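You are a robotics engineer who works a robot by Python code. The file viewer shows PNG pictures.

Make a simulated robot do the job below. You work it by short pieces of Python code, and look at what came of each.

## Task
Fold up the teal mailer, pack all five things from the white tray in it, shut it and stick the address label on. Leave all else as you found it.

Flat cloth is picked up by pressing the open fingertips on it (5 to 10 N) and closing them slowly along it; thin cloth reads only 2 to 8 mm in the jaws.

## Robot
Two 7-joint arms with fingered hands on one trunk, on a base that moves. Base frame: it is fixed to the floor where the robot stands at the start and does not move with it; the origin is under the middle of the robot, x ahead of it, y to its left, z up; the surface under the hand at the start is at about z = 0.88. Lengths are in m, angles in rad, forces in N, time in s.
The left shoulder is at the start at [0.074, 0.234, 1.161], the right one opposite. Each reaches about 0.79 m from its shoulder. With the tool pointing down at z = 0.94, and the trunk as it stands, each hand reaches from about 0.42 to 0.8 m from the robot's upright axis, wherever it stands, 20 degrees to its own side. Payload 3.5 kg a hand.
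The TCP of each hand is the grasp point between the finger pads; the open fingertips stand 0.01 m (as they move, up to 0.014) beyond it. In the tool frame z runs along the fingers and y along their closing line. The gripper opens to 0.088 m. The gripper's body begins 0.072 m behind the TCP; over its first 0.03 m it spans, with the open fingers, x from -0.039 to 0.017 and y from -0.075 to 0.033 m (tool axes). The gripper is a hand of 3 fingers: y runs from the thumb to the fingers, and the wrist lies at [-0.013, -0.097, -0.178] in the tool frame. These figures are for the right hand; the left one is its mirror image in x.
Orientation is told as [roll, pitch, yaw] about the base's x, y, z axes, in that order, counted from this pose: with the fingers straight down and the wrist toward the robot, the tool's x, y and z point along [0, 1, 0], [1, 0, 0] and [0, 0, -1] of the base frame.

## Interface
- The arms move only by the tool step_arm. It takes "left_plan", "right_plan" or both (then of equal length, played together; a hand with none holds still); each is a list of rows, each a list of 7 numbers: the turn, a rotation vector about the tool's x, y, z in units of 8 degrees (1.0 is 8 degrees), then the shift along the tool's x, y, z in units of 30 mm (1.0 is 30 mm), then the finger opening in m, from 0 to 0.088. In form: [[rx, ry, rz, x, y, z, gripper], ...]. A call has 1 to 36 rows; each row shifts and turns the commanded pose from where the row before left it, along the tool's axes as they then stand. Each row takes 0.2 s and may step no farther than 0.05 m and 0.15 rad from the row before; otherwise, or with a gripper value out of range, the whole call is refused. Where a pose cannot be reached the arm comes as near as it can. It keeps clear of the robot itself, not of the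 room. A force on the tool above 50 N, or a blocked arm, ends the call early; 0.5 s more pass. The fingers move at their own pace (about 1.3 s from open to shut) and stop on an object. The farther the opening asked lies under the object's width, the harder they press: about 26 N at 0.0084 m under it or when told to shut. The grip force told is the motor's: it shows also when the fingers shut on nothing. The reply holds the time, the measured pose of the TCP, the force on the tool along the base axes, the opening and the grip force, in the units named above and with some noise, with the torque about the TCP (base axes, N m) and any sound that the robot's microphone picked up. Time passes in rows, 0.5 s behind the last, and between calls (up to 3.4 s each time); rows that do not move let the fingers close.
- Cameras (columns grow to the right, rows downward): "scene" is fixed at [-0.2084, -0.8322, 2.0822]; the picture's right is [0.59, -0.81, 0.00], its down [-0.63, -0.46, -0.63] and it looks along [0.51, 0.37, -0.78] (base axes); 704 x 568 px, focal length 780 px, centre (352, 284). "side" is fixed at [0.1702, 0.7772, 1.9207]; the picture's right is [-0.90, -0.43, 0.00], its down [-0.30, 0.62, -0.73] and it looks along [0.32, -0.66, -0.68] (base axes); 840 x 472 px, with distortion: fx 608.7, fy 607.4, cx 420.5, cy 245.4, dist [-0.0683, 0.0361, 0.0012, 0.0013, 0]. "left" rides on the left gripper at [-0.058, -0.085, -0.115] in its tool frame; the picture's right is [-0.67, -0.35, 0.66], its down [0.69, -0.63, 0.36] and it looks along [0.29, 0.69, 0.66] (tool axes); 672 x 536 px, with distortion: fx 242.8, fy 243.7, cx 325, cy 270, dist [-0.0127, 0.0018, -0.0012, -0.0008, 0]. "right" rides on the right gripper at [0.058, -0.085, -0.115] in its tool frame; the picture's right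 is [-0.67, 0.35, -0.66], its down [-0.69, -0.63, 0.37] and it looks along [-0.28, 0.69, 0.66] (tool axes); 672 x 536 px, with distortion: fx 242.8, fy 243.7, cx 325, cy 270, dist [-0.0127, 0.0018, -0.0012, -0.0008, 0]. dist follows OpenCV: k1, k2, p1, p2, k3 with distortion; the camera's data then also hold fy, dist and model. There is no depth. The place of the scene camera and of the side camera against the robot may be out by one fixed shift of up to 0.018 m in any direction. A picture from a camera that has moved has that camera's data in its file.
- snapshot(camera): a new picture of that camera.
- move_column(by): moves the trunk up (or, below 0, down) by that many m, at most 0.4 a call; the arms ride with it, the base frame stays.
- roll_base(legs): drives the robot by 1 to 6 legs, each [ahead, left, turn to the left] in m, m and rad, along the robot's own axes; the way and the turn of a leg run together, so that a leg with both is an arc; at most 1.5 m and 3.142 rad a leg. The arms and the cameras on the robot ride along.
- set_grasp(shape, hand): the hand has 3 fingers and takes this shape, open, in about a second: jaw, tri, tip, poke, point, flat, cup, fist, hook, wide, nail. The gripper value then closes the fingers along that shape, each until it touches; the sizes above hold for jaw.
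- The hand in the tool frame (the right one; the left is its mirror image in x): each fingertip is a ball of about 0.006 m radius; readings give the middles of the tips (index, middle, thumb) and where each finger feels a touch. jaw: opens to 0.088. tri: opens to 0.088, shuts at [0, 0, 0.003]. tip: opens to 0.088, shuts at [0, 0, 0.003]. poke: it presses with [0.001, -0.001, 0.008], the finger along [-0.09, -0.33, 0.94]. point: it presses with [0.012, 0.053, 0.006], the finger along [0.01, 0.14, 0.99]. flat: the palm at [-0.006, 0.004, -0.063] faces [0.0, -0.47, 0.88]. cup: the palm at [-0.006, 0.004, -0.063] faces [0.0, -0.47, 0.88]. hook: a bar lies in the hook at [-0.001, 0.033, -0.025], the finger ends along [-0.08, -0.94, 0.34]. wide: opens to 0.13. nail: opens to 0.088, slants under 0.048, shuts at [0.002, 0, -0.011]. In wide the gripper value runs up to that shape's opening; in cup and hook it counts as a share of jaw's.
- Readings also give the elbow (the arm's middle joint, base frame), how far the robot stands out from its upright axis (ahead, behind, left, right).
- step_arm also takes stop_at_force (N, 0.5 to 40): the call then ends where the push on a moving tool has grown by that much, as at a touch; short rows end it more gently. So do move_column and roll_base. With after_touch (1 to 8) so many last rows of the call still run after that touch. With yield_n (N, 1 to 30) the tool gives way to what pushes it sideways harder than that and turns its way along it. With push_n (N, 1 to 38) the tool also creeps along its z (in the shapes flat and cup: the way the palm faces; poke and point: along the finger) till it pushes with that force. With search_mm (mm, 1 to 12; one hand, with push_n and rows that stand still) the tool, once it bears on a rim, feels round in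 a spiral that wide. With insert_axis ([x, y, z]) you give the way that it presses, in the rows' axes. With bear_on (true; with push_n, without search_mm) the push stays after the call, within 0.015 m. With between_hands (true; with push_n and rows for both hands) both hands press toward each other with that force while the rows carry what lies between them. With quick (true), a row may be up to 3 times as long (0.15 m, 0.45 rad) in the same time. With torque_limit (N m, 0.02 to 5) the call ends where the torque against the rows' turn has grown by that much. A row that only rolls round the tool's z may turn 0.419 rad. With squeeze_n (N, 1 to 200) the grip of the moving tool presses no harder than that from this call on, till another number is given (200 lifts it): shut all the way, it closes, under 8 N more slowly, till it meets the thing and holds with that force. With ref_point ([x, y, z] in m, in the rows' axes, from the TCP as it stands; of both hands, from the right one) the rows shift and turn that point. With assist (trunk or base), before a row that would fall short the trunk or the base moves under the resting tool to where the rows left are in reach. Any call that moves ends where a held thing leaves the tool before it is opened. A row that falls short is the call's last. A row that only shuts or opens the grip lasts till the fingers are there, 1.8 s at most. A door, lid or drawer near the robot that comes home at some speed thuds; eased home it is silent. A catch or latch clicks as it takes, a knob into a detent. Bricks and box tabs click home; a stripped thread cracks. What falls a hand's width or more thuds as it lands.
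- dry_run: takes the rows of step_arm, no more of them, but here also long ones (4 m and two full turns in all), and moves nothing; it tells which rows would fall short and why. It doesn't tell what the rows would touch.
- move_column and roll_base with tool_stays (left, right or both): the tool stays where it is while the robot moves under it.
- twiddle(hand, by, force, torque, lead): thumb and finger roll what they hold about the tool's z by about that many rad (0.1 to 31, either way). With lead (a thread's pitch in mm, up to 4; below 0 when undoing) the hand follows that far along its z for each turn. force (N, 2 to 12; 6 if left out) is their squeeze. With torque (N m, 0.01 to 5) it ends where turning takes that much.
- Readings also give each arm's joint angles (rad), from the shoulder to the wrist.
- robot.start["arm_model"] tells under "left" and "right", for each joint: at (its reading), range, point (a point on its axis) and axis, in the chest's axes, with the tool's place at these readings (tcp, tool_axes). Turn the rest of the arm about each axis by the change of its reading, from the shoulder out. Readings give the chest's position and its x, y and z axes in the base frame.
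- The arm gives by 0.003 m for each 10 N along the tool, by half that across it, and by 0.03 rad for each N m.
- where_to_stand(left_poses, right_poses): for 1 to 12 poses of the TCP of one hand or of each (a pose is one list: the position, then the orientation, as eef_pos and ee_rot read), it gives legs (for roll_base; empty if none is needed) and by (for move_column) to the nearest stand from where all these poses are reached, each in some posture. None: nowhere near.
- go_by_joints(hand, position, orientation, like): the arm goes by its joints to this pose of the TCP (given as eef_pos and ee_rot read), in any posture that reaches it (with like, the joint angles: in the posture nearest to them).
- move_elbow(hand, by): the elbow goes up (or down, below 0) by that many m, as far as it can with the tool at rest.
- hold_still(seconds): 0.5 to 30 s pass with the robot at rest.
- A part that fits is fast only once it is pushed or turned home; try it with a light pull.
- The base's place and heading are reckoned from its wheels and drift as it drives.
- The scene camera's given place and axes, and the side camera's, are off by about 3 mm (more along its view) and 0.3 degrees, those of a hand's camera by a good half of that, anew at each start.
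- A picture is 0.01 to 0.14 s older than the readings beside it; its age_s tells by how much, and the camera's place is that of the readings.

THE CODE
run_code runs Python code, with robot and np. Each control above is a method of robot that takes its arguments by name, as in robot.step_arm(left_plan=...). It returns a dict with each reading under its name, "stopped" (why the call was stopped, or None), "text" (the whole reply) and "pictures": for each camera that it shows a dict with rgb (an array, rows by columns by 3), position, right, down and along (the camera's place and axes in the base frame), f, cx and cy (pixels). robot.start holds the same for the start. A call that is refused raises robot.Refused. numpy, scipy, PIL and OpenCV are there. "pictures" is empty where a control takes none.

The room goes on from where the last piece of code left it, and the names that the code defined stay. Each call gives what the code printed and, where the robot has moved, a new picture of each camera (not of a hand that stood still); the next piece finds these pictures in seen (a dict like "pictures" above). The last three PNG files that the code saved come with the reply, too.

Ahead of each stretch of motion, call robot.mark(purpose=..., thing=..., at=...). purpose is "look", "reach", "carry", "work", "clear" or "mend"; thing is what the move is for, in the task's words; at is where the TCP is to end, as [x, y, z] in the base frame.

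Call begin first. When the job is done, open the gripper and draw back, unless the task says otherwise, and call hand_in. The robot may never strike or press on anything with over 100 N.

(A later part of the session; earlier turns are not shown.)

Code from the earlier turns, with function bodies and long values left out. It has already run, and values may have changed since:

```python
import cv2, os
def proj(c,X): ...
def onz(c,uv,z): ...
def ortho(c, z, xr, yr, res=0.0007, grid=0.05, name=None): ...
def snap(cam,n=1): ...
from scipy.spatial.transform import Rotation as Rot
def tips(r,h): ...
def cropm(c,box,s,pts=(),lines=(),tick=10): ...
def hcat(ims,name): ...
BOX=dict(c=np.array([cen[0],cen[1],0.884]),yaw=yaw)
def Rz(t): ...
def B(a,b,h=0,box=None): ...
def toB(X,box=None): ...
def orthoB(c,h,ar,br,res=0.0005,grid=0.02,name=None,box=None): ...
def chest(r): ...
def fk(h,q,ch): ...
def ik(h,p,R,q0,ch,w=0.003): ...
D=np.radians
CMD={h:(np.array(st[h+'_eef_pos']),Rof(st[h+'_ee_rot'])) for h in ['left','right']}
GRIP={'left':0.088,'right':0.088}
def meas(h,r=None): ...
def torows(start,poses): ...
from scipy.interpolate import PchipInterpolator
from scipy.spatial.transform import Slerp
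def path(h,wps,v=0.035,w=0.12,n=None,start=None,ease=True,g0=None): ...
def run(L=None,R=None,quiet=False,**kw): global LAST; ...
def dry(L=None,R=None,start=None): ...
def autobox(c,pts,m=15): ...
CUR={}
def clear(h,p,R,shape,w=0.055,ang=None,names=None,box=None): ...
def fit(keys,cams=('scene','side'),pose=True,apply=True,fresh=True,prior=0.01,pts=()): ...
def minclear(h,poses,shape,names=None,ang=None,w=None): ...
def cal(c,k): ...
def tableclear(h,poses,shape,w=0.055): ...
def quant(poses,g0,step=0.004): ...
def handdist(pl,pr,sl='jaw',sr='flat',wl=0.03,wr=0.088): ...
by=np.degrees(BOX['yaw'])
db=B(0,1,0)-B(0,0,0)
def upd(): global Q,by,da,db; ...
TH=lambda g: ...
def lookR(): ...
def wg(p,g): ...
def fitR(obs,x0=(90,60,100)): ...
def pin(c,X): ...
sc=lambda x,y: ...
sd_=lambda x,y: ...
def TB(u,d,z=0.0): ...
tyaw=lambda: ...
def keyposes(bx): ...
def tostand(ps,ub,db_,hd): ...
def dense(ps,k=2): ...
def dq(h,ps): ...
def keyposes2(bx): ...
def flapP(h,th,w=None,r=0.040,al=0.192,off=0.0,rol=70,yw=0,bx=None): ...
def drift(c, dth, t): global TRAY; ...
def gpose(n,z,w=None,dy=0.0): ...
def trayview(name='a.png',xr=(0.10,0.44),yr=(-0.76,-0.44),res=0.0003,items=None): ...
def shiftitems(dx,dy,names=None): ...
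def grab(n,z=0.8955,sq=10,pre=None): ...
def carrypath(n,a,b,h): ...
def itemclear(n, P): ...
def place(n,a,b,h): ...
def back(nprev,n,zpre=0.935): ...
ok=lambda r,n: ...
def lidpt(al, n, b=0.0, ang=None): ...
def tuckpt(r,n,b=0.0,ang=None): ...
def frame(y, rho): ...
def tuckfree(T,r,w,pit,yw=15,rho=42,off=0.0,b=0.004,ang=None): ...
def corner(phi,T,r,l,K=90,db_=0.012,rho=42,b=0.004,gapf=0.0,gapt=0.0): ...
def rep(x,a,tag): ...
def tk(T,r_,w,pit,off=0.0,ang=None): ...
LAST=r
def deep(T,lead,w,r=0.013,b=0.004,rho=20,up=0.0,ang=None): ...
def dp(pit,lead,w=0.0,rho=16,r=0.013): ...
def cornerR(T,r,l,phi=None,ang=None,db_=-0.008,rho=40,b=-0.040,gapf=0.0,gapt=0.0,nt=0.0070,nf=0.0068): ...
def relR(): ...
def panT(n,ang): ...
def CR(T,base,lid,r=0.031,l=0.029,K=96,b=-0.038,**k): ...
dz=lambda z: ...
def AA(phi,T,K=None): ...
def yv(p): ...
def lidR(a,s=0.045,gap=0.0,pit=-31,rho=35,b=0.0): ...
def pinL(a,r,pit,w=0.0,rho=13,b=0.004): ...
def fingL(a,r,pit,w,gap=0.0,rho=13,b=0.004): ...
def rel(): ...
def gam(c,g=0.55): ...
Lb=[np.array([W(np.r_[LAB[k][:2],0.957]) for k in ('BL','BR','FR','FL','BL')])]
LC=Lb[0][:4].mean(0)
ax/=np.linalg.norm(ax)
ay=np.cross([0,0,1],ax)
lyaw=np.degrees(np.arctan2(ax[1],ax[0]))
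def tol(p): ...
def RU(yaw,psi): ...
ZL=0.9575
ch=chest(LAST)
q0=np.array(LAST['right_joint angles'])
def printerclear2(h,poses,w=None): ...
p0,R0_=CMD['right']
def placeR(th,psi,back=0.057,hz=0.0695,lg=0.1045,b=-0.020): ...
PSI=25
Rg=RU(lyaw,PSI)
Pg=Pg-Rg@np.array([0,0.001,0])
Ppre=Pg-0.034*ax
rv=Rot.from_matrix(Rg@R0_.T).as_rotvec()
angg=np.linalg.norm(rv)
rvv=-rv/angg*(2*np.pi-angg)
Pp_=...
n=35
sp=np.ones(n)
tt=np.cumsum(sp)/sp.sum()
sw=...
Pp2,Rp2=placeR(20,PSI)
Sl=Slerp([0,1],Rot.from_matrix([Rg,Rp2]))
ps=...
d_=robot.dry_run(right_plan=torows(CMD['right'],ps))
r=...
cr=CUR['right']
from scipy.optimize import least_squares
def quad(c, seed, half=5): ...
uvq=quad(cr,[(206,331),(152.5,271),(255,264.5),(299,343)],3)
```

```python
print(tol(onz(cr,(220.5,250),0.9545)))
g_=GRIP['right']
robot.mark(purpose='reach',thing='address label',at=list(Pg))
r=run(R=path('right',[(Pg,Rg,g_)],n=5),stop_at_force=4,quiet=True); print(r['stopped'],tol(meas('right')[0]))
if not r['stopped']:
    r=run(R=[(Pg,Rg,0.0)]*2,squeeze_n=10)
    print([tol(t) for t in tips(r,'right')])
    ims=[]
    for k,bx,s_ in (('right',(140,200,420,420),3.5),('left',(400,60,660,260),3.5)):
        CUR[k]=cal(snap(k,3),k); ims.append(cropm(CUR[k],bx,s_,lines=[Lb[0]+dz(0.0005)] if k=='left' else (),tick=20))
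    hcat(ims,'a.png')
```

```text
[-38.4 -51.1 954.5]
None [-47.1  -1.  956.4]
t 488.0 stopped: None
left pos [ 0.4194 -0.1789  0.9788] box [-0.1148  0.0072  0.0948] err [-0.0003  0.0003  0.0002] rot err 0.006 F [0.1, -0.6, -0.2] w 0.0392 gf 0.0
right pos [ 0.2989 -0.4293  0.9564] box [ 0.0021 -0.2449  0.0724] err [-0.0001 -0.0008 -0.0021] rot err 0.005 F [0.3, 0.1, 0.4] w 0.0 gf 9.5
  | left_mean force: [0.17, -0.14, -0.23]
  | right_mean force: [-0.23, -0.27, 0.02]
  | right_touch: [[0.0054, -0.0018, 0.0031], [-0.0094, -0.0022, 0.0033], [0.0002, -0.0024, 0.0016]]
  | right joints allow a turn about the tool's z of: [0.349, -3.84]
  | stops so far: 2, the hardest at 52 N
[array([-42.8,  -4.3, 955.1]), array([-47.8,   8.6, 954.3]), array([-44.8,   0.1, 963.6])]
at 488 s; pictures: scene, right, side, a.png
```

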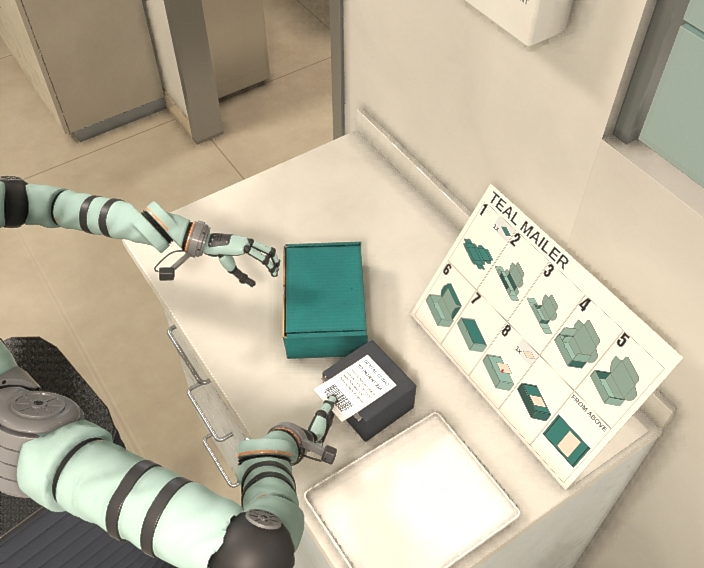

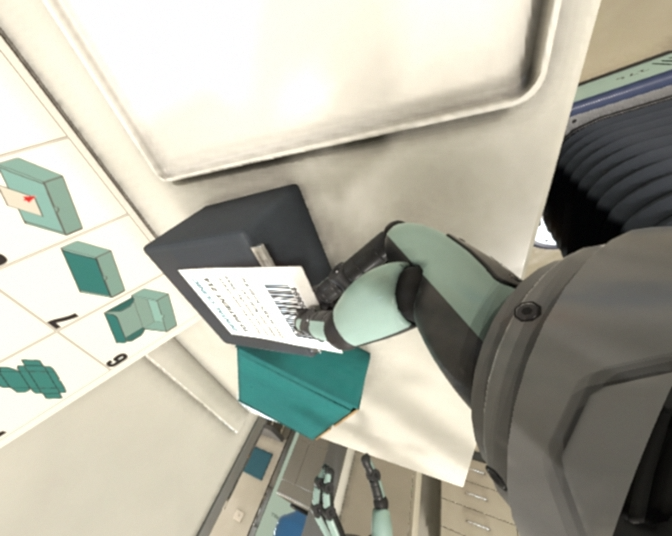

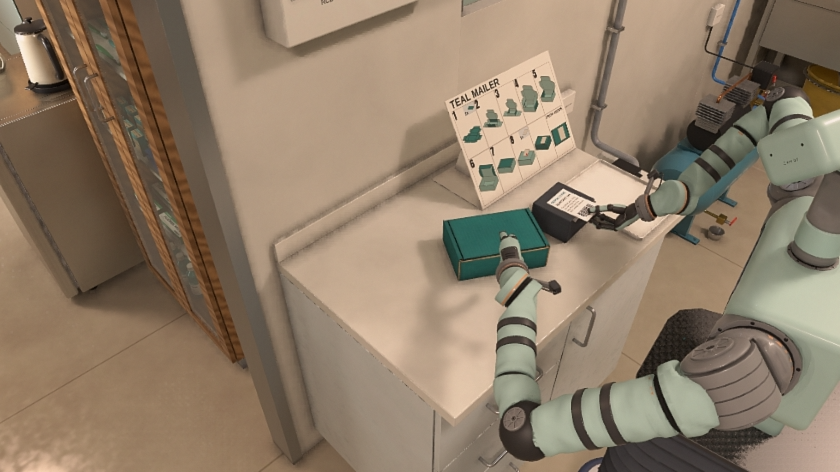

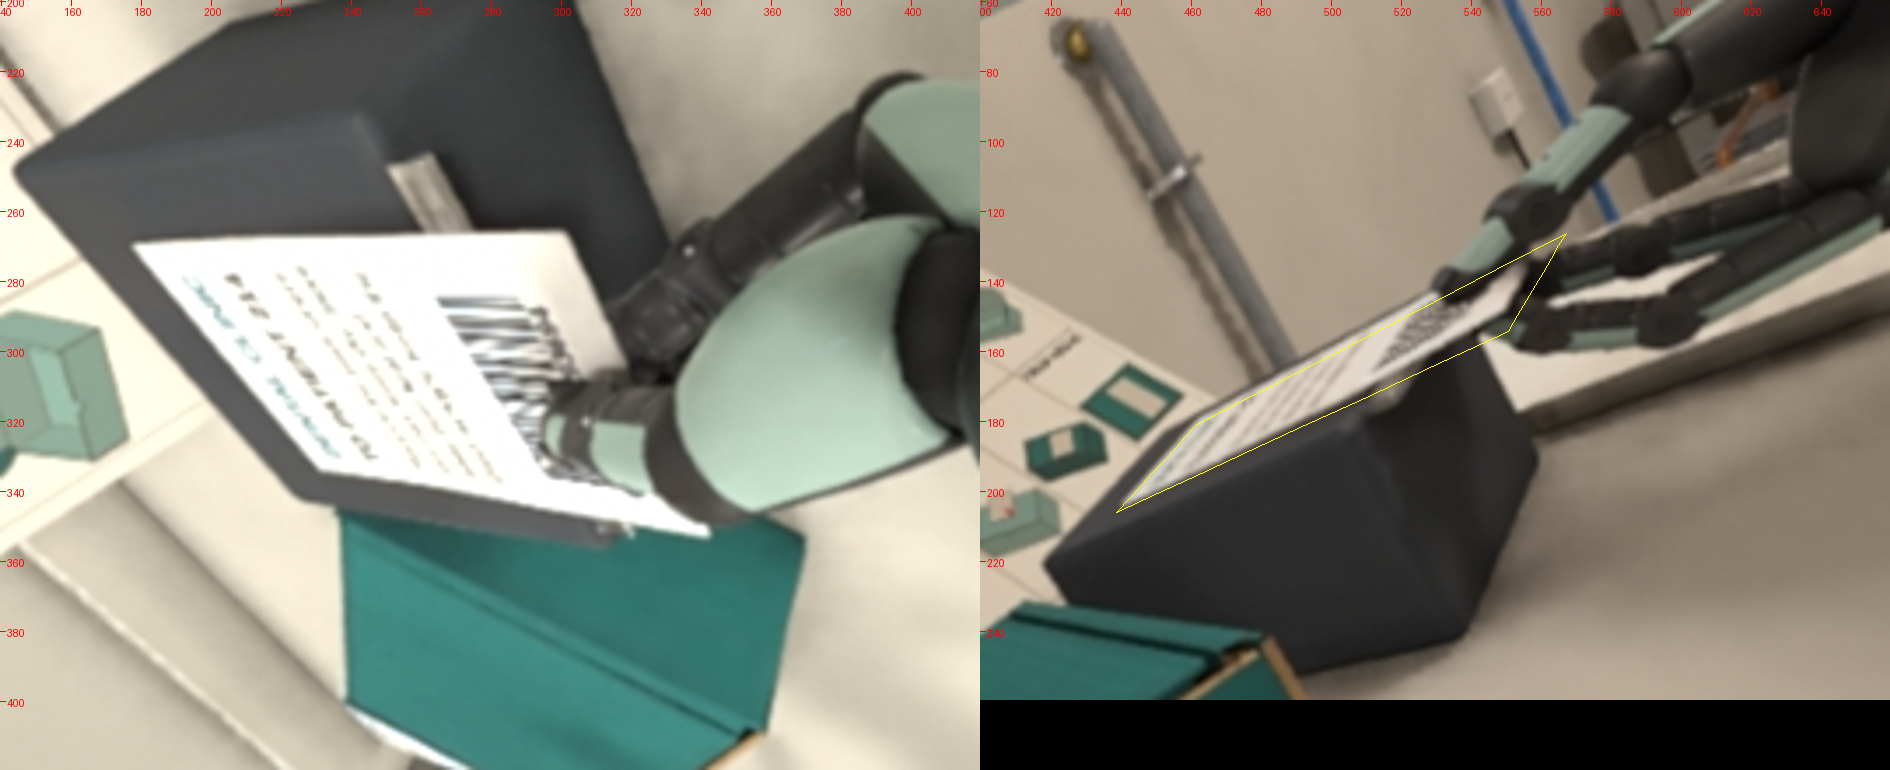

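```python
Pl=Pg+dz(0.036)-0.012*ax+0.006*ay
robot.mark(purpose='carry',thing='address label',at=list(Pl))
r=run(R=path('right',[(Pg+dz(0.012)-0.003*ax,Rg,0.0),(Pl,Rg,0.0)],n=6),stop_at_force=8)
ims=[]
for k,bx,s_ in (('right',(140,180,420,420),3.0),('left',(400,40,660,260),3.2)):
    CUR[k]=cal(snap(k,3),k); ims.append(cropm(CUR[k],bx,s_,tick=20))
hcat(ims,'a.png')
```

```text
t 490.2 stopped: None
left pos [ 0.4193 -0.1788  0.9788] box [-0.1149  0.0072  0.0948] err [-0.0004  0.0004  0.0002] rot err 0.004 F [-0.4, -0.6, 0.3] w 0.0392 gf 0.0
right pos [ 0.2869 -0.4207  0.9935] box [-0.0122 -0.2487  0.1095] err [-0.0021 -0.0011 -0.001 ] rot err 0.005 F [0.5, 0.2, -0.7] w 0.0 gf 10.0
  | right_touch: [[0.0049, -0.0029, 0.0033], [-0.0099, -0.0018, 0.0031], [-0.0003, -0.0032, 0.0031]]
  | right joints allow a turn about the tool's z of: [0.349, -3.665]
  | stops so far: 2, the hardest at 52 N
at 490 s; pictures: scene, right, side, a.png
```

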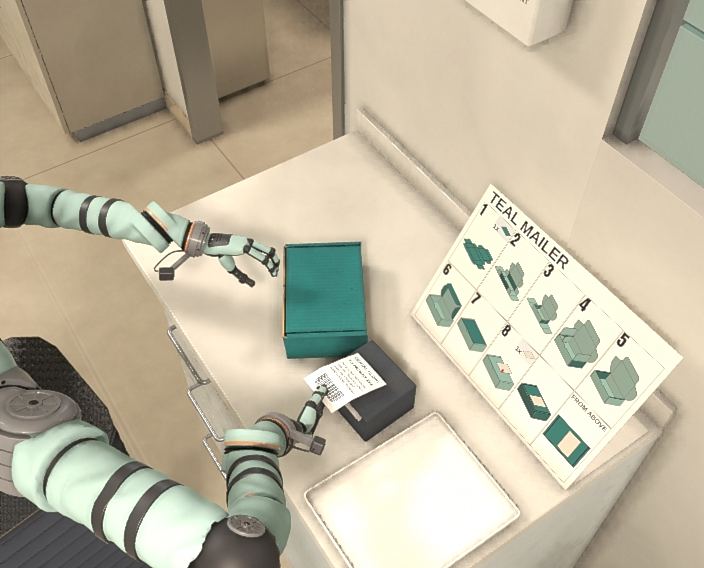

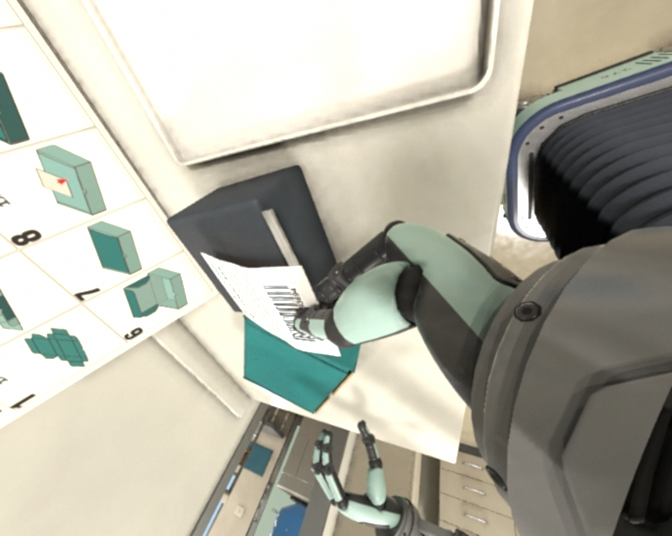

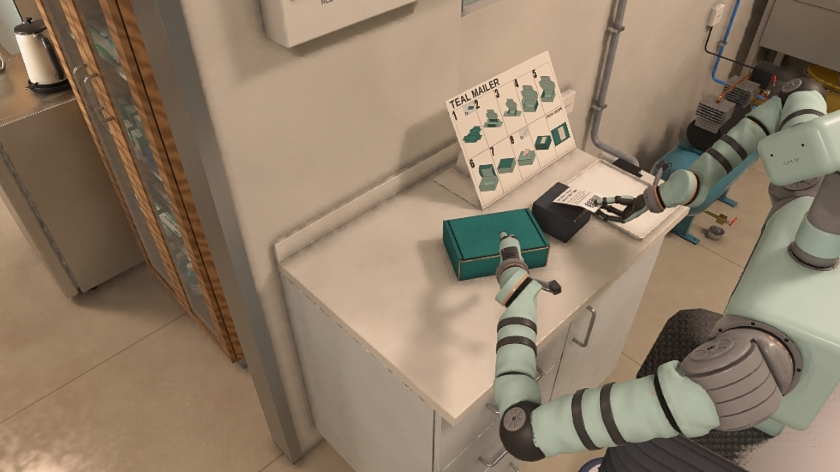

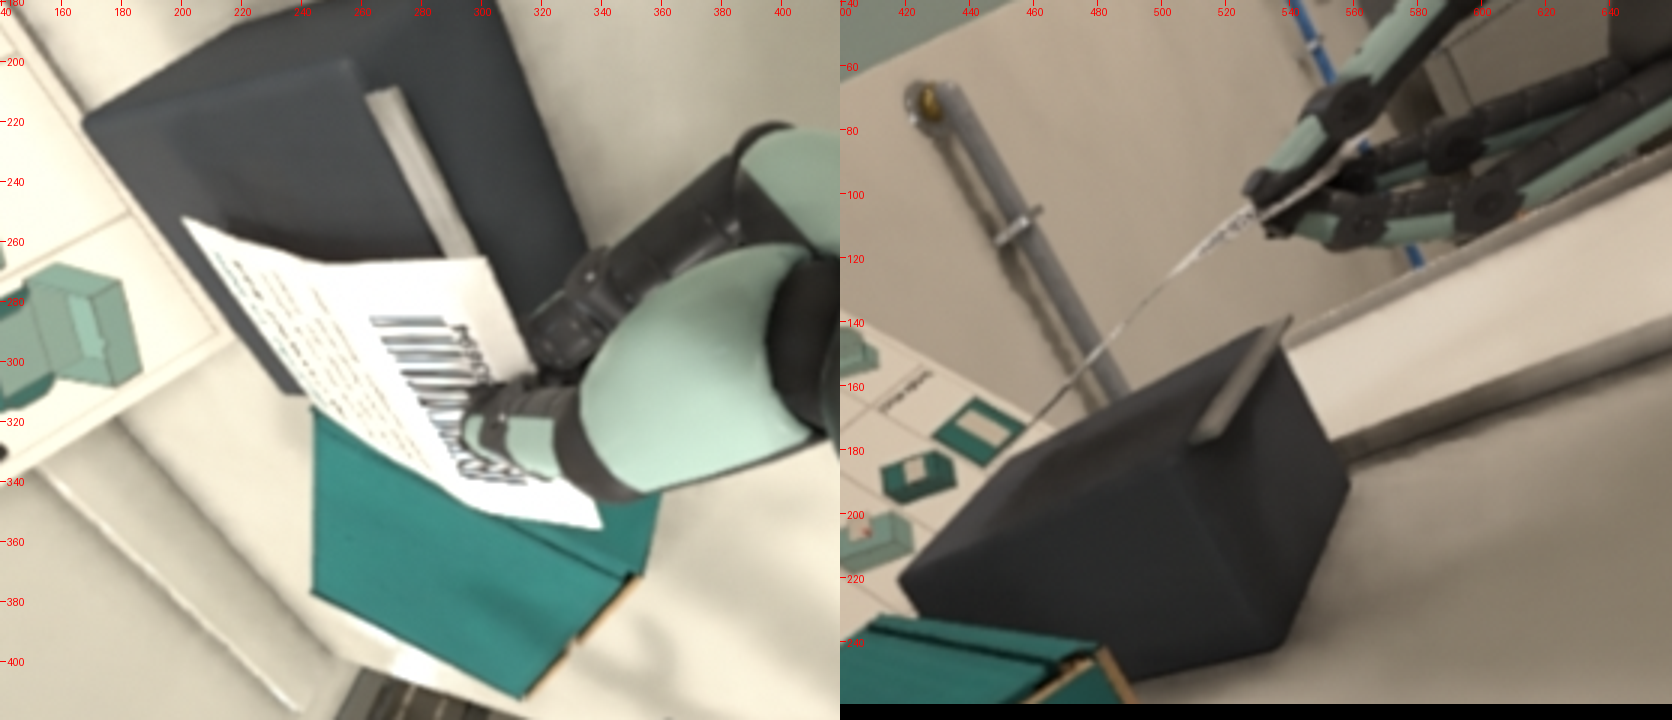

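```python
CUR['scene']=cal(snap('scene',6),'scene'); CUR['side']=cal(snap('side',6),'side')
hcat([cropm(CUR['scene'],(295,340,395,420),9,tick=10),cropm(CUR['side'],(545,175,615,225),12,tick=10)],'a.png')
hcat([cropm(CUR['right'],(190,240,350,370),9,tick=10)],'b.png')
```

```text
at 490 s; pictures: a.png, b.png
```

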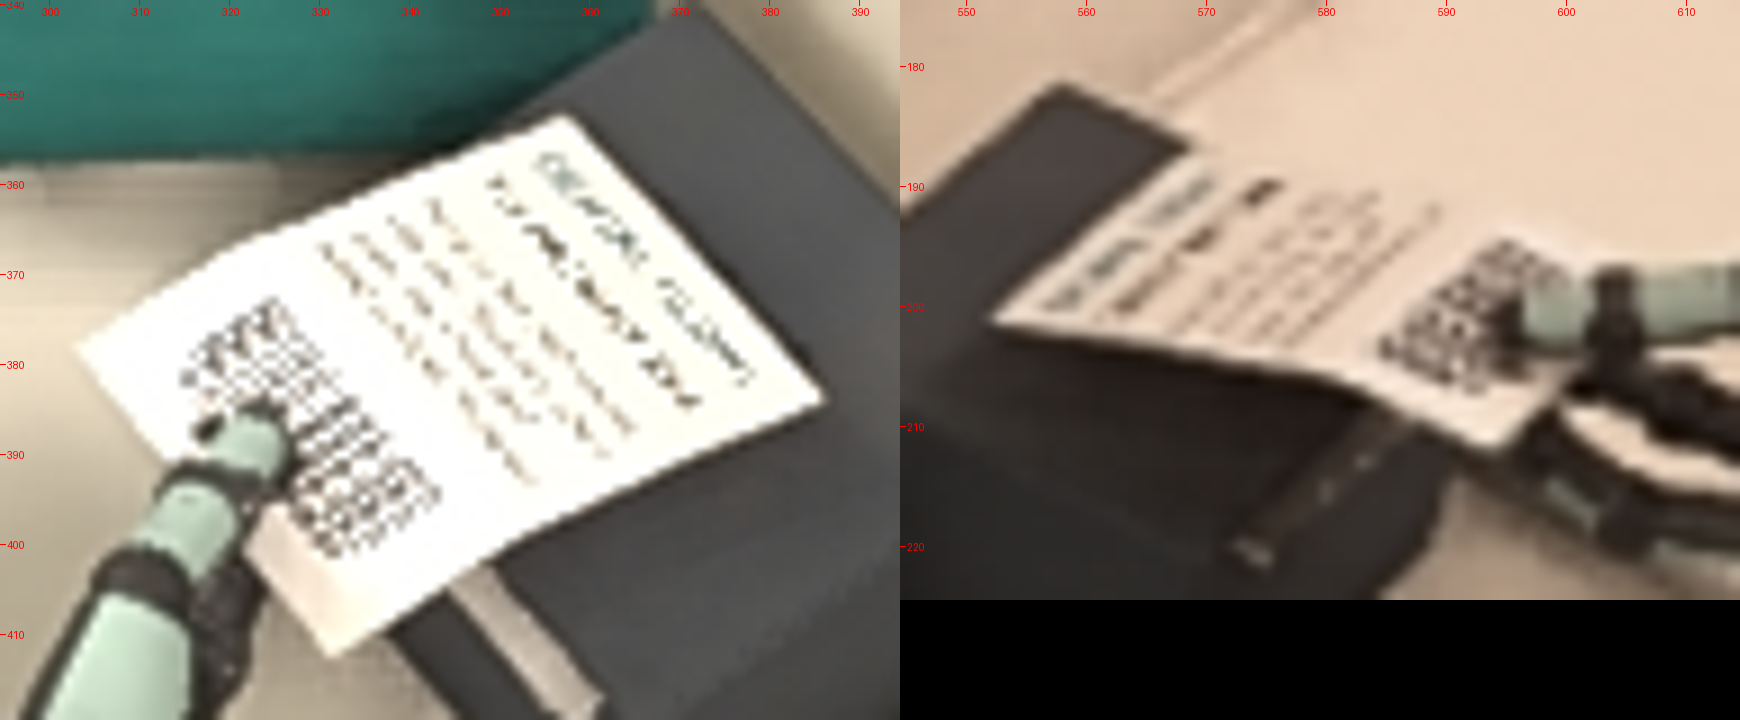

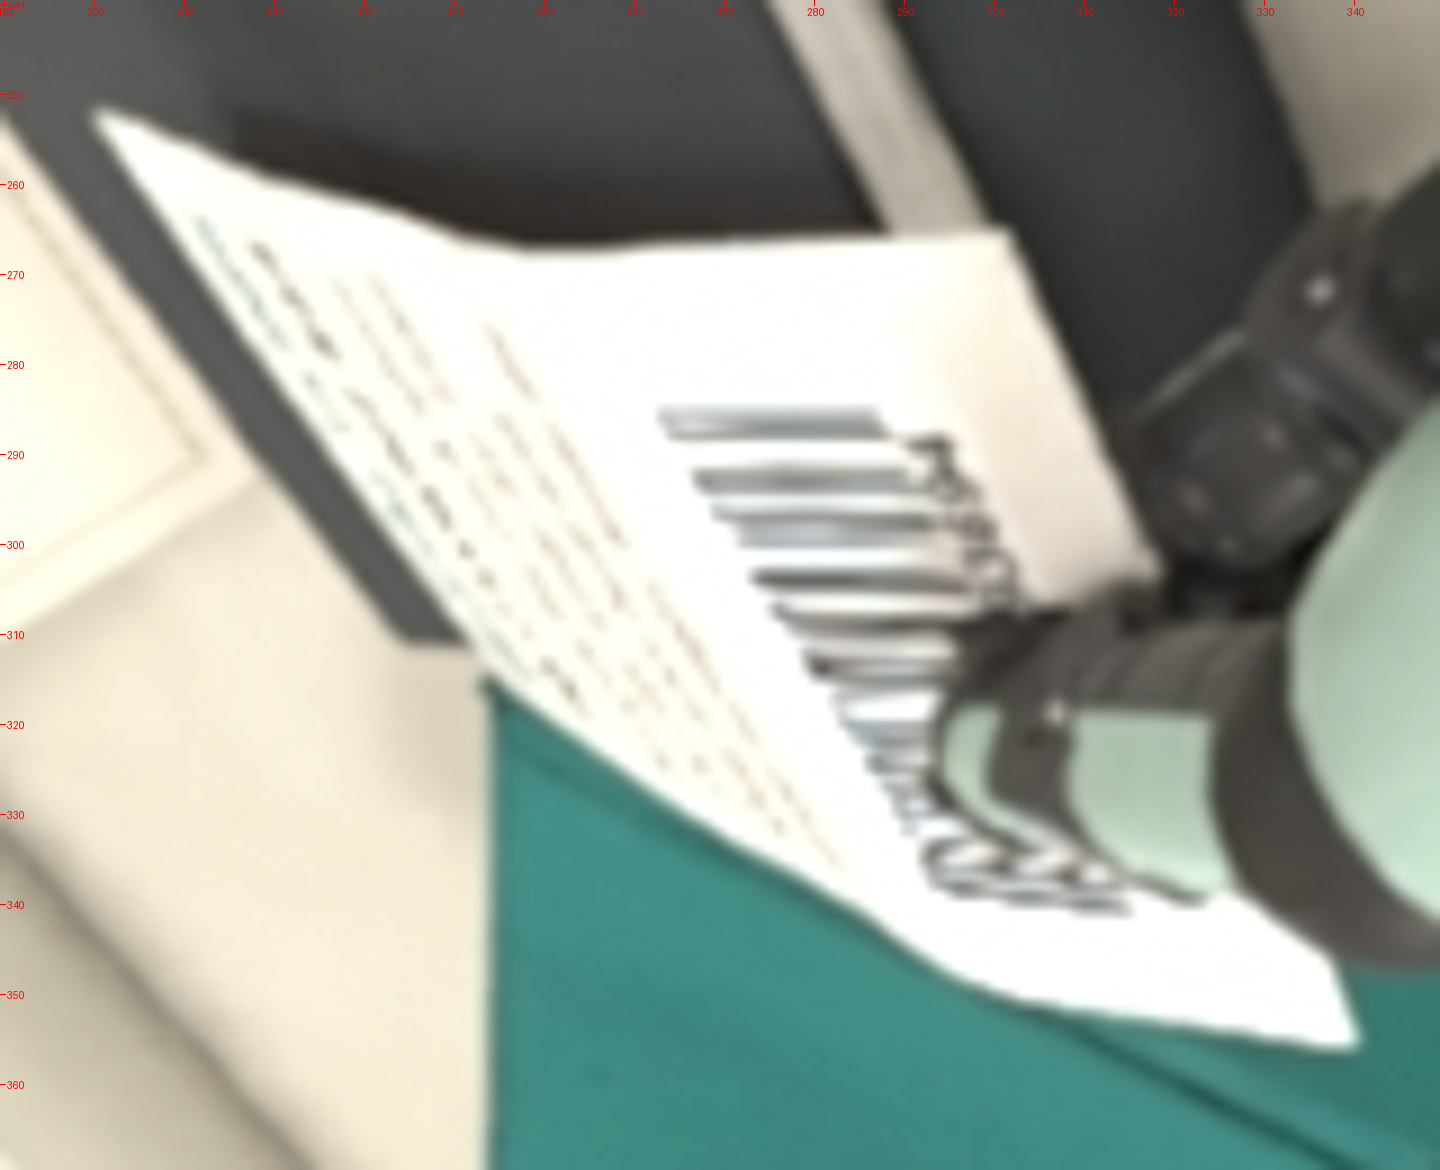

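```python
LL,LWd=0.1145,0.0765
def labpts(v):
    # v: front edge middle (3), yaw, roll, three strip slopes (deg, down towards the far end)
    R=Rz(D(v[3]))@Rot.from_euler('x',D(v[4])).as_matrix(); c=[np.array(v[:3])]
    for s in v[5:8]: c.append(c[-1]+R@np.array([np.cos(D(s)),0,-np.sin(D(s))])*LL/3)
    return {f'{k}{i}':c[i]+sg*R[:,1]*LWd/2 for i in range(4) for k,sg in (('L',1),('R',-1))}
obs=[('right','R3',(199.5,251.3)),('right','R0',(301.5,265)),('right','L0',(340.7,356)),('right','R1',(247,267.3)),('right','L1',(298,350)),
     ('scene','L3',(357.2,352)),('scene','R3',(386.5,384.3)),('scene','R0',(331.3,412.8)),('scene','L0',(302.2,378.2)),('side','L3',(551.5,201.3)),('side','L0',(594,212.2))]
pm,Rm=meas('right')
def res(v):
    P=labpts(v); return np.concatenate([(proj(CUR[k],P[n])-np.array(uv))*(0.7 if n[1]=='1' else 1) for k,n,uv in obs]+[[0.03*(v[7]-v[6]-4)]])
v0=np.r_[pm-0.012*ax,lyaw,0,5,20,24]; s_=least_squares(res,v0,x_scale=[1e-3]*3+[1]*5); v=s_.x
print(v.round(4),s_.fun.round(1)); P=labpts(v)
for k in P: print(k,tol(P[k]))
print('TCP',tol(pm))
LH={k:Rm.T@(P[k]-pm) for k in P}
fit(['K','lid'],cams=('scene','side','left')); upd(); print(lidpt(0.278,0.0015),lidpt(0.138,0.0015))
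hcat([orthoB(CUR[k],0.0675) if False else ortho(CUR[k],0.9515,(0.36,0.62),(-0.41,-0.13),res=0.0004) for k in ('scene','side')],'a.png')
print([B(a_,b_,0.0675)[:2].round(4) for a_ in (-0.074,0.074) for b_ in (-0.111,0.111)])
```

```text
[  0.2765  -0.4159   0.9975 -16.3433   1.9766   0.9702  18.4972  18.8754] [-0.2  0.5 -0.5  0.1 -0.3 -0.2  0.4 -0.3 -2.3 -1.2 -1.   0.1 -1.9 -0.1 -1.5  0.4 -0.7  0.4  0.6 -0.  -0.2  0.7 -0.1]
L0 [-71.4  44.5 998.8]
R0 [-72.6 -32.  996.1]
L1 [-33.2  43.9 998.1]
R1 [-34.5 -32.6 995.5]
L2 [  2.9  43.7 986. ]
R2 [  1.7 -32.7 983.4]
L3 [ 39.1  43.6 973.7]
R3 [ 37.9 -32.9 971.1]
TCP [-60.7   4.3 993.5]
box [ 0.4872 -0.2725  0.884 ] -50.74 {'K': (np.float64(94.5), np.float64(1.3)), 'lid': (np.float64(82.4), np.float64(2.0))}
[-0.074   0.      0.0744] [0.0658 0.     0.0668]
[array([ 0.3544, -0.2855]), array([ 0.5263, -0.145 ]), array([ 0.4481, -0.4001]), array([ 0.6199, -0.2596])]
at 490 s; pictures: a.png
```

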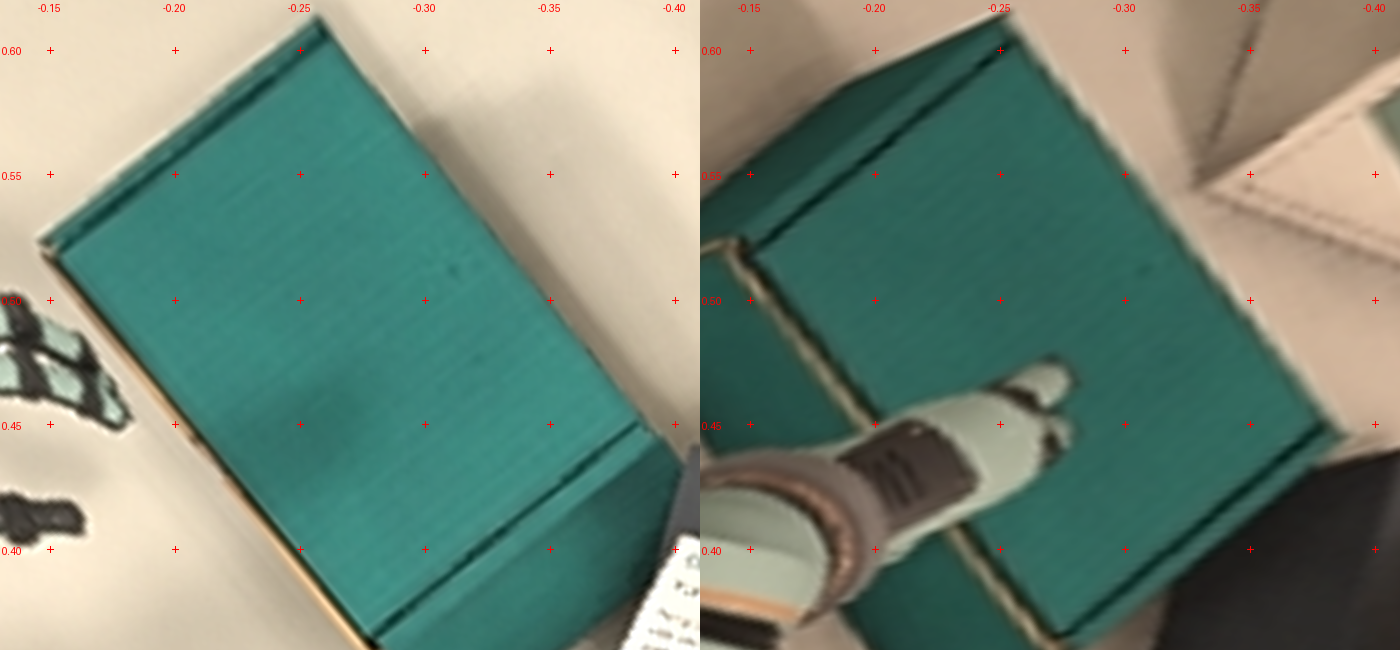

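```python
HL=0.0672; AR=0.0527; BL_=-0.0195
Rl0=Rz(D(v[3]))@Rot.from_euler('x',D(v[4])).as_matrix()@Rot.from_euler('y',D(v[5])).as_matrix()   # first strip's frame now
Rrel=Rl0.T@Rm; fe=Rm.T@(v[:3]-pm)
def labR(s1,s2,s3,up=0.0,da_=0.0):
    S=np.radians([s1,s2,s3]); F=B(AR+da_-LL/3*np.cos(S).sum(),BL_,HL+up+LL/3*np.sin(S).sum())
    R=Rz(BOX['yaw'])@Rot.from_euler('y',D(s1)).as_matrix()@Rrel; return (F-R@fe,R,0.0)
AC=AA(90,90,94.5)
for s in [(11,28,28.5),(20,27,14),(28,24,2)]:
    p=labR(*s); print(s,(toB(p[0])*1000).round(1),clear('right',p[0],p[1],'jaw',w=0.0,ang=AC,names=['lid','F']),clear('right',p[0],p[1],'jaw',w=0.016,ang=AC,names=['lid','F']))
PR=labR(28,24,2)
def pressL(a_,b_,gap,pit,rho,yw=0,h=HL):
    R=Rz(D(yw))@frame(yv(pit),rho); tp=np.array([(-0.005,0.003,0.003),(0.009,0.003,0.003),(0,-0.004,0.002)])@R.T; i=tp[:,2].argmin()
    return (B(a_,b_,h+0.0065+gap)-tp[i],R,0.0)
qL0=np.array(LAST['left_joint angles']); ch=chest(LAST)
for pit,rho,yw in [(35,25,0),(30,25,0),(25,25,0),(30,32,0),(35,35,0),(25,15,-10),(30,15,-15),(25,0,-25),(40,30,0),(30,20,-10)]:
    p=pressL(0.034,-0.016,0,pit,rho,yw); q,e,er=ik('left',p[0],p[1],qL0,ch); wr=p[0]+p[1]@np.array([0.013,-0.097,-0.178])
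    print(pit,rho,yw,'e %.3f'%e,q.round(2),round(np.linalg.norm(wr-fk('left',q,ch)[2][1]),3),handdist(p,PR,'jaw','jaw',0.0,0.016))
```

```text
(11, 28, 28.5) [-41.5 -21.4 104.8] {'lid': (10.0, 8), 'F': (12.0, 16)} {'lid': (7.5, 16), 'F': (8.8, 16)}
(20, 27, 14) [-44.8 -21.4  99.4] {'lid': (9.0, 8), 'F': (10.9, 8)} {'lid': (7.1, 8), 'F': (9.0, 8)}
(28, 24, 2) [-45.7 -21.4  93.3] {'lid': (7.2, 8), 'F': (9.1, 8)} {'lid': (5.5, 10), 'F': (7.4, 8)}
35 25 0 e 0.001 [ 1.37  0.07 -1.59  0.49  0.32  0.44  1.35] 0.584 (np.float64(-2.1), 2, 3)
30 25 0 e 0.000 [ 1.44  0.13 -1.72  0.64  0.44  0.34  1.45] 0.576 (np.float64(-11.5), 2, 3)
25 25 0 e 0.000 [ 1.51  0.1  -1.88  0.59  0.39  0.37  1.68] 0.579 (np.float64(-12.4), 2, 0)
30 32 0 e 0.001 [ 1.39  0.03 -1.68  0.36  0.16  0.62  1.6 ] 0.589 (np.float64(5.3), 2, 3)
35 35 0 e 0.003 [ 1.34 -0.03 -1.57  0.24  0.12  0.76  1.46] 0.596 (np.float64(14.1), 23, 28)
25 15 -10 e 0.001 [ 1.18 -0.08 -0.43  0.54  1.53 -0.76 -0.52] 0.582 (np.float64(-10.7), 2, 3)
30 15 -15 e 0.006 [ 1.3  -0.15 -0.08  0.23  1.65 -0.83 -0.99] 0.599 (np.float64(9.0), 2, 3)
25 0 -25 e 0.002 [ 1.3  -0.14 -0.28  0.32  1.54 -0.8  -0.94] 0.592 (np.float64(-1.5), 2, 3)
40 30 0 e 0.004 [ 1.32 -0.04 -1.49  0.24  0.17  0.7   1.28] 0.595 (np.float64(8.6), 2, 4)
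30 20 -10 e 0.005 [ 1.42 -0.04 -1.72  0.23  0.02  0.68  1.58] 0.598 (np.float64(7.6), 2, 3)
at 490 s; pictures: none, as the robot has not moved
```

```python
Ph=labR(11,28,28.5,up=0.012)
pR,RR=CMD['right']
mid=((pR+Ph[0])/2+dz(0.020),Slerp([0,1],Rot.from_matrix([RR,Ph[1]]))(0.5).as_matrix(),0.0)
Rs=path('right',[mid,Ph],n=14)
pL,RL=CMD['left']
Lend=(B(-0.105,0.215,0.135),Rz(D(-8))@RL,0.040)
Ls=path('left',[Lend],n=9)
print([handdist(Ls[min(i,8)],p,'jaw','jaw',0.04,0.0)[0] for i,p in enumerate(Rs)],tableclear('left',Ls,'jaw'),minclear('left',Ls,'jaw',names=['F','oL','lid'],ang=AC))
print([round((p[0]+p[1]@LH['R3'])[2],3) for p in Rs])
d_=dry(L=Ls,R=Rs)
if 'every row' in d_['text']:
    robot.mark(purpose='carry',thing='address label',at=list(PR[0]))
    r=run(L=Ls,R=Rs+[Rs[-1]])
    pm,Rm=meas('right'); Pw={k:pm+Rm@x for k,x in LH.items()}
    ol=[np.array([Pw[k] for k in ('L0','L1','L2','L3','R3','R2','R1','R0','L0')]),np.array([B(a_,b_,HL) for a_,b_ in [(AR,BL_+.038),(AR,BL_-.038),(AR-LL,BL_-.038),(AR-LL,BL_+.038),(AR,BL_+.038)]])]
    ims=[]
    for k in ('scene','side','right','left'):
        CUR[k]=cal(snap(k,4),k); bx=autobox(CUR[k],ol,25); ims.append(cropm(CUR[k],bx,800/max(bx[2]-bx[0],bx[3]-bx[1]),lines=ol,tick=10 if k in('scene','side') else 20))
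    hcat(ims[:2],'a.png'); hcat(ims[2:],'b.png')
```

```text
[np.float64(242.8), np.float64(249.3), np.float64(258.0), np.float64(266.8), np.float64(275.7), np.float64(284.8), np.float64(294.1), np.float64(296.5), np.float64(287.8), np.float64(269.3), np.float64(250.9), np.float64(232.8), np.float64(219.4), np.float64(213.2)] (np.float64(0.0757), 'sphere', 28, 'row', 0) (38.0, 'lid', 'sphere', 20, 'row', 0)
[np.float64(0.974), np.float64(0.978), np.float64(0.982), np.float64(0.985), np.float64(0.987), np.float64(0.987), np.float64(0.987), np.float64(0.985), np.float64(0.983), np.float64(0.979), np.float64(0.975), np.float64(0.97), np.float64(0.965), np.float64(0.963)]
every row is in reach
left fingertips at the last pose, as now bent (base frame): [[0.593, -0.077, 1.033], [0.605, -0.071, 1.031], [0.575, -0.038, 1.001]]
right fingertips at the last pose, as now bent (base frame): [[0.444, -0.26, 0.998], [0.45, -0.248, 0.999], [0.447, -0.257, 1.006]]
t 494.0 stopped: None
left pos [ 0.5854 -0.0541  1.0188] box [-0.1069  0.2143  0.1348] err [-0.0018  0.0011 -0.0002] rot err 0.007 F [-0.3, 0.2, -1.1] w 0.0392 gf 0.0
right pos [ 0.4427 -0.2531  1.0006] box [-0.0432 -0.0221  0.1166] err [-0.0016  0.0008 -0.0002] rot err 0.002 F [-1.2, 0.7, -0.6] w 0.0 gf 10.3
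  | right_touch: [[0.0042, -0.0017, 0.0032], [-0.0097, -0.0013, 0.003], [0.0004, -0.0019, 0.0028]]
  | left joints allow a turn about the tool's z of: [0.349, -2.618]
  | right joints allow a turn about the tool's z of: [3.665, -2.618]
  | stops so far: 2, the hardest at 52 N
at 494 s; pictures: scene, right, left, side, a.png, b.png
```

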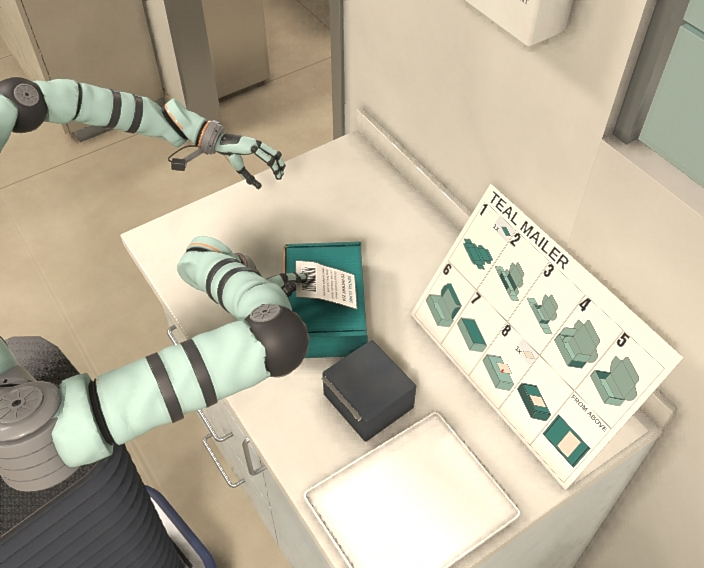

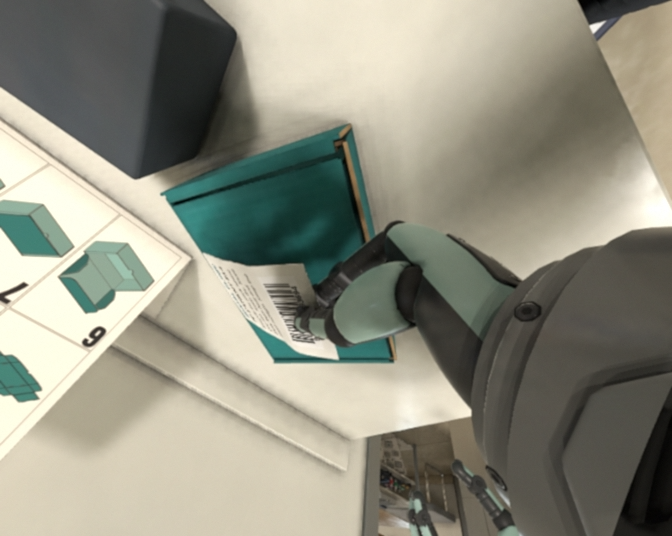

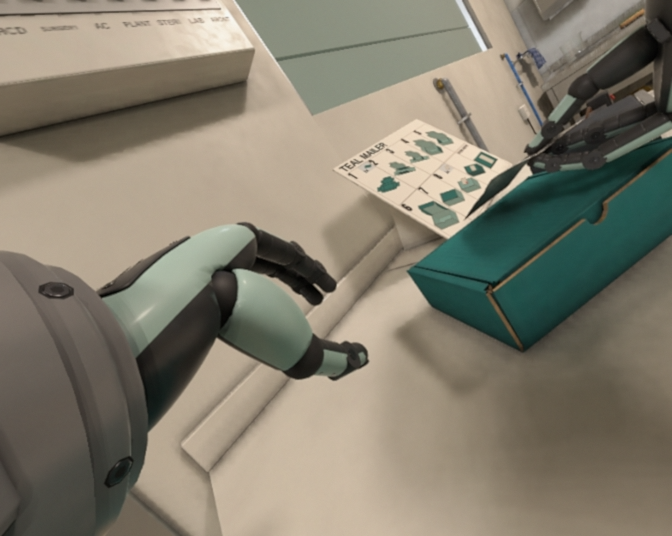

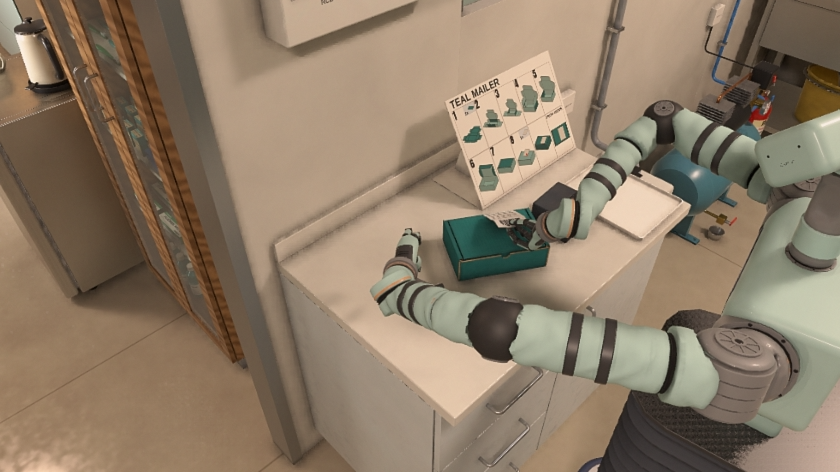

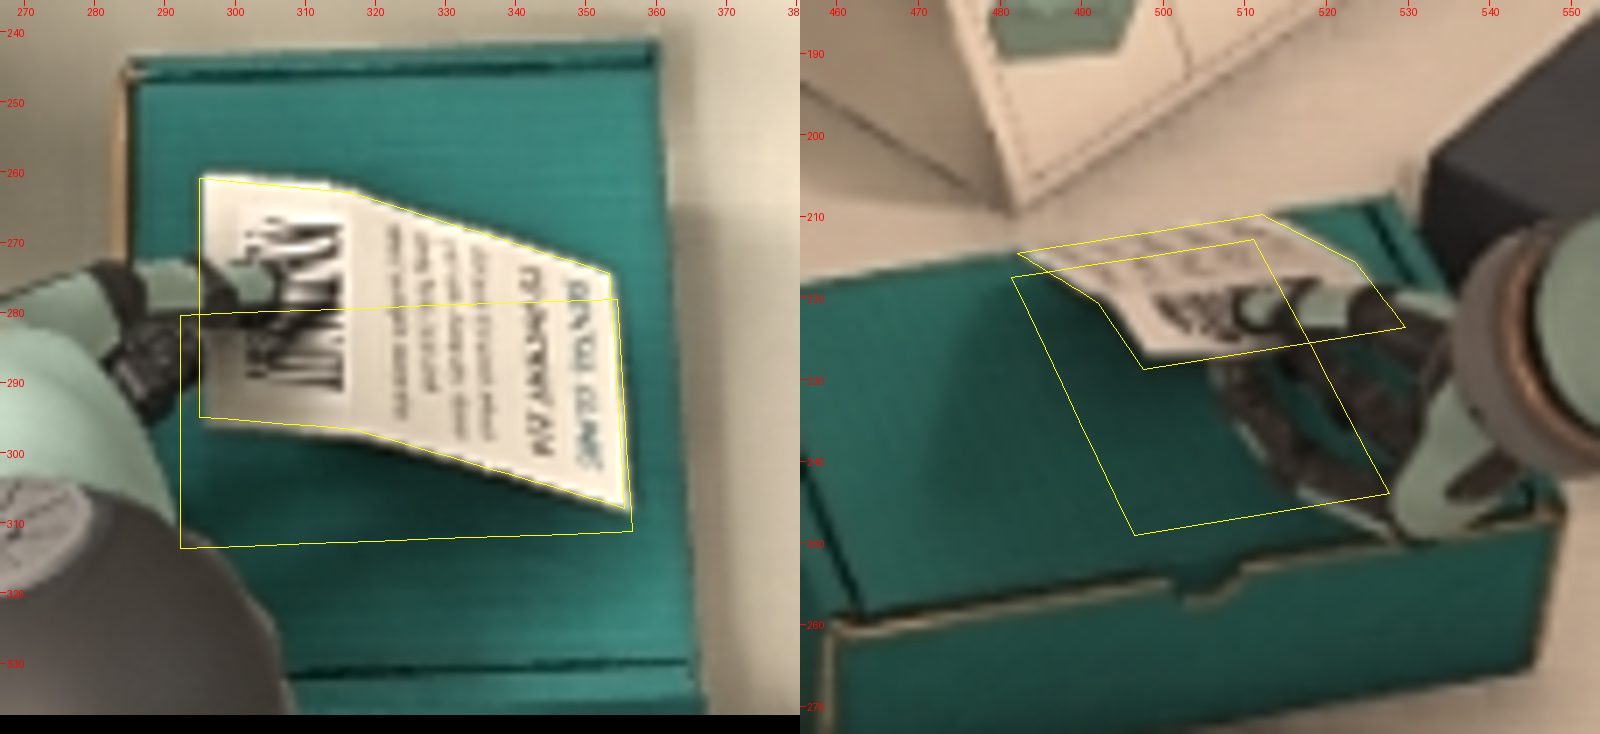

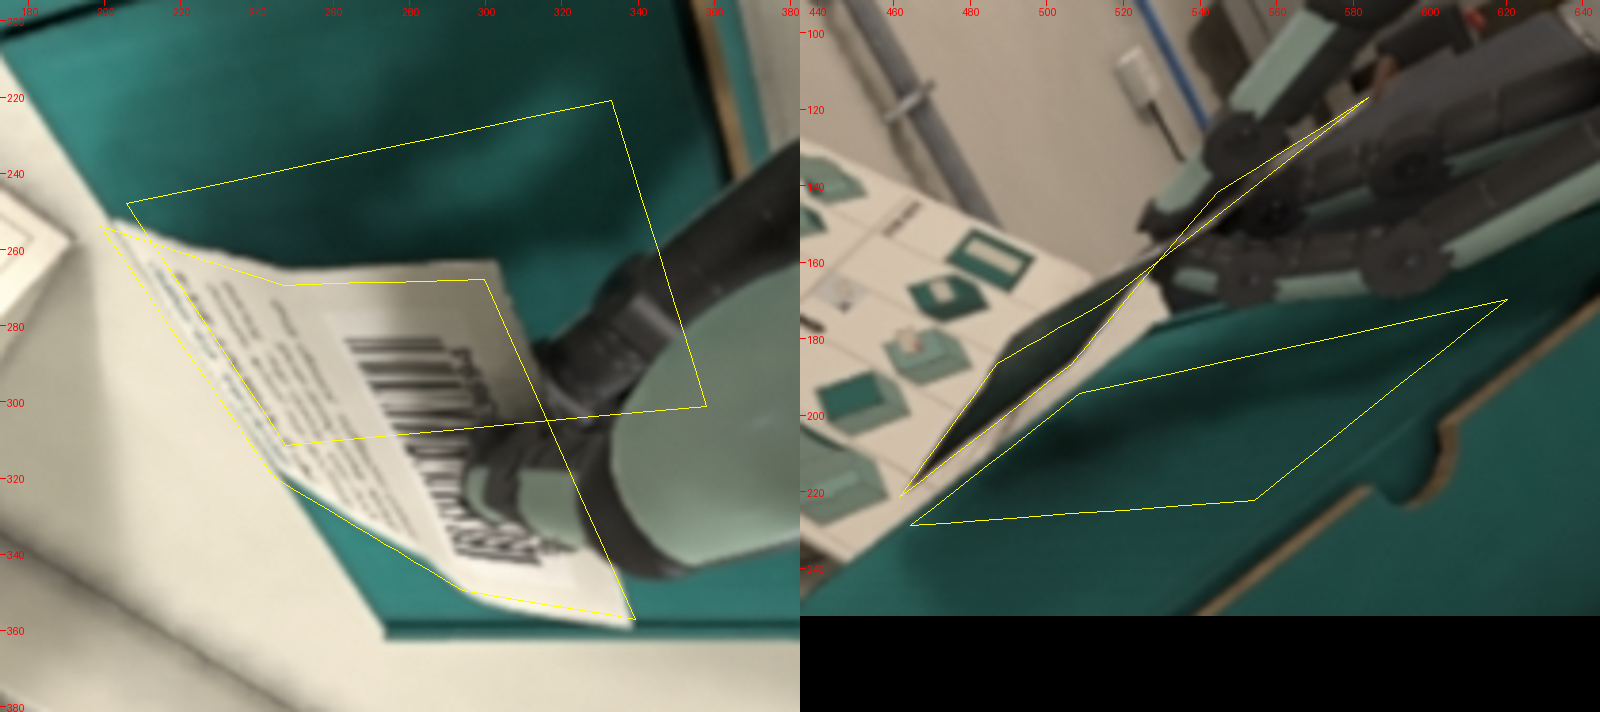

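```python
Rs=[labR(11,28,28.5,up=0.009,da_=0.001),labR(11,28,28.5,up=0.004,da_=0.001),labR(12,28,28,da_=0.001),labR(16,27.5,21,da_=0.001),labR(21,26.5,13,da_=0.001),labR(25.5,25,6,da_=0.001),labR(28,23,1,da_=0.001)]
robot.mark(purpose='carry',thing='address label',at=list(Rs[-1][0]))
r=run(R=Rs+[Rs[-1]])
ims=[]
for k in ('scene','side','right','left'):
    CUR[k]=cal(snap(k,4),k); bx=autobox(CUR[k],ol,25); ims.append(cropm(gam(CUR[k],0.75),bx,800/max(bx[2]-bx[0],bx[3]-bx[1]),lines=ol[1:],tick=10 if k in('scene','side') else 20))
hcat(ims[:2],'a.png'); hcat(ims[2:],'b.png')
```

```text
t 495.7 stopped: None
left pos [ 0.5853 -0.0544  1.0187] box [-0.1068  0.214   0.1347] err [-0.0019  0.0008 -0.0003] rot err 0.007 F [-0.3, -0.8, 0.0] w 0.0392 gf 0.1
right pos [ 0.4428 -0.2525  0.9755] box [-0.0436 -0.0217  0.0915] err [ 0.0006 -0.0013 -0.0006] rot err 0.005 F [-0.2, 0.2, 0.0] w 0.0 gf 9.2
  | right_touch: [[0.0048, -0.0009, 0.0028], [-0.0104, -0.002, 0.0041], [0.0, -0.0025, 0.0021]]
  | right joints allow a turn about the tool's z of: [2.443, -3.665]
  | stops so far: 2, the hardest at 52 N
at 496 s; pictures: scene, right, side, a.png, b.png
```

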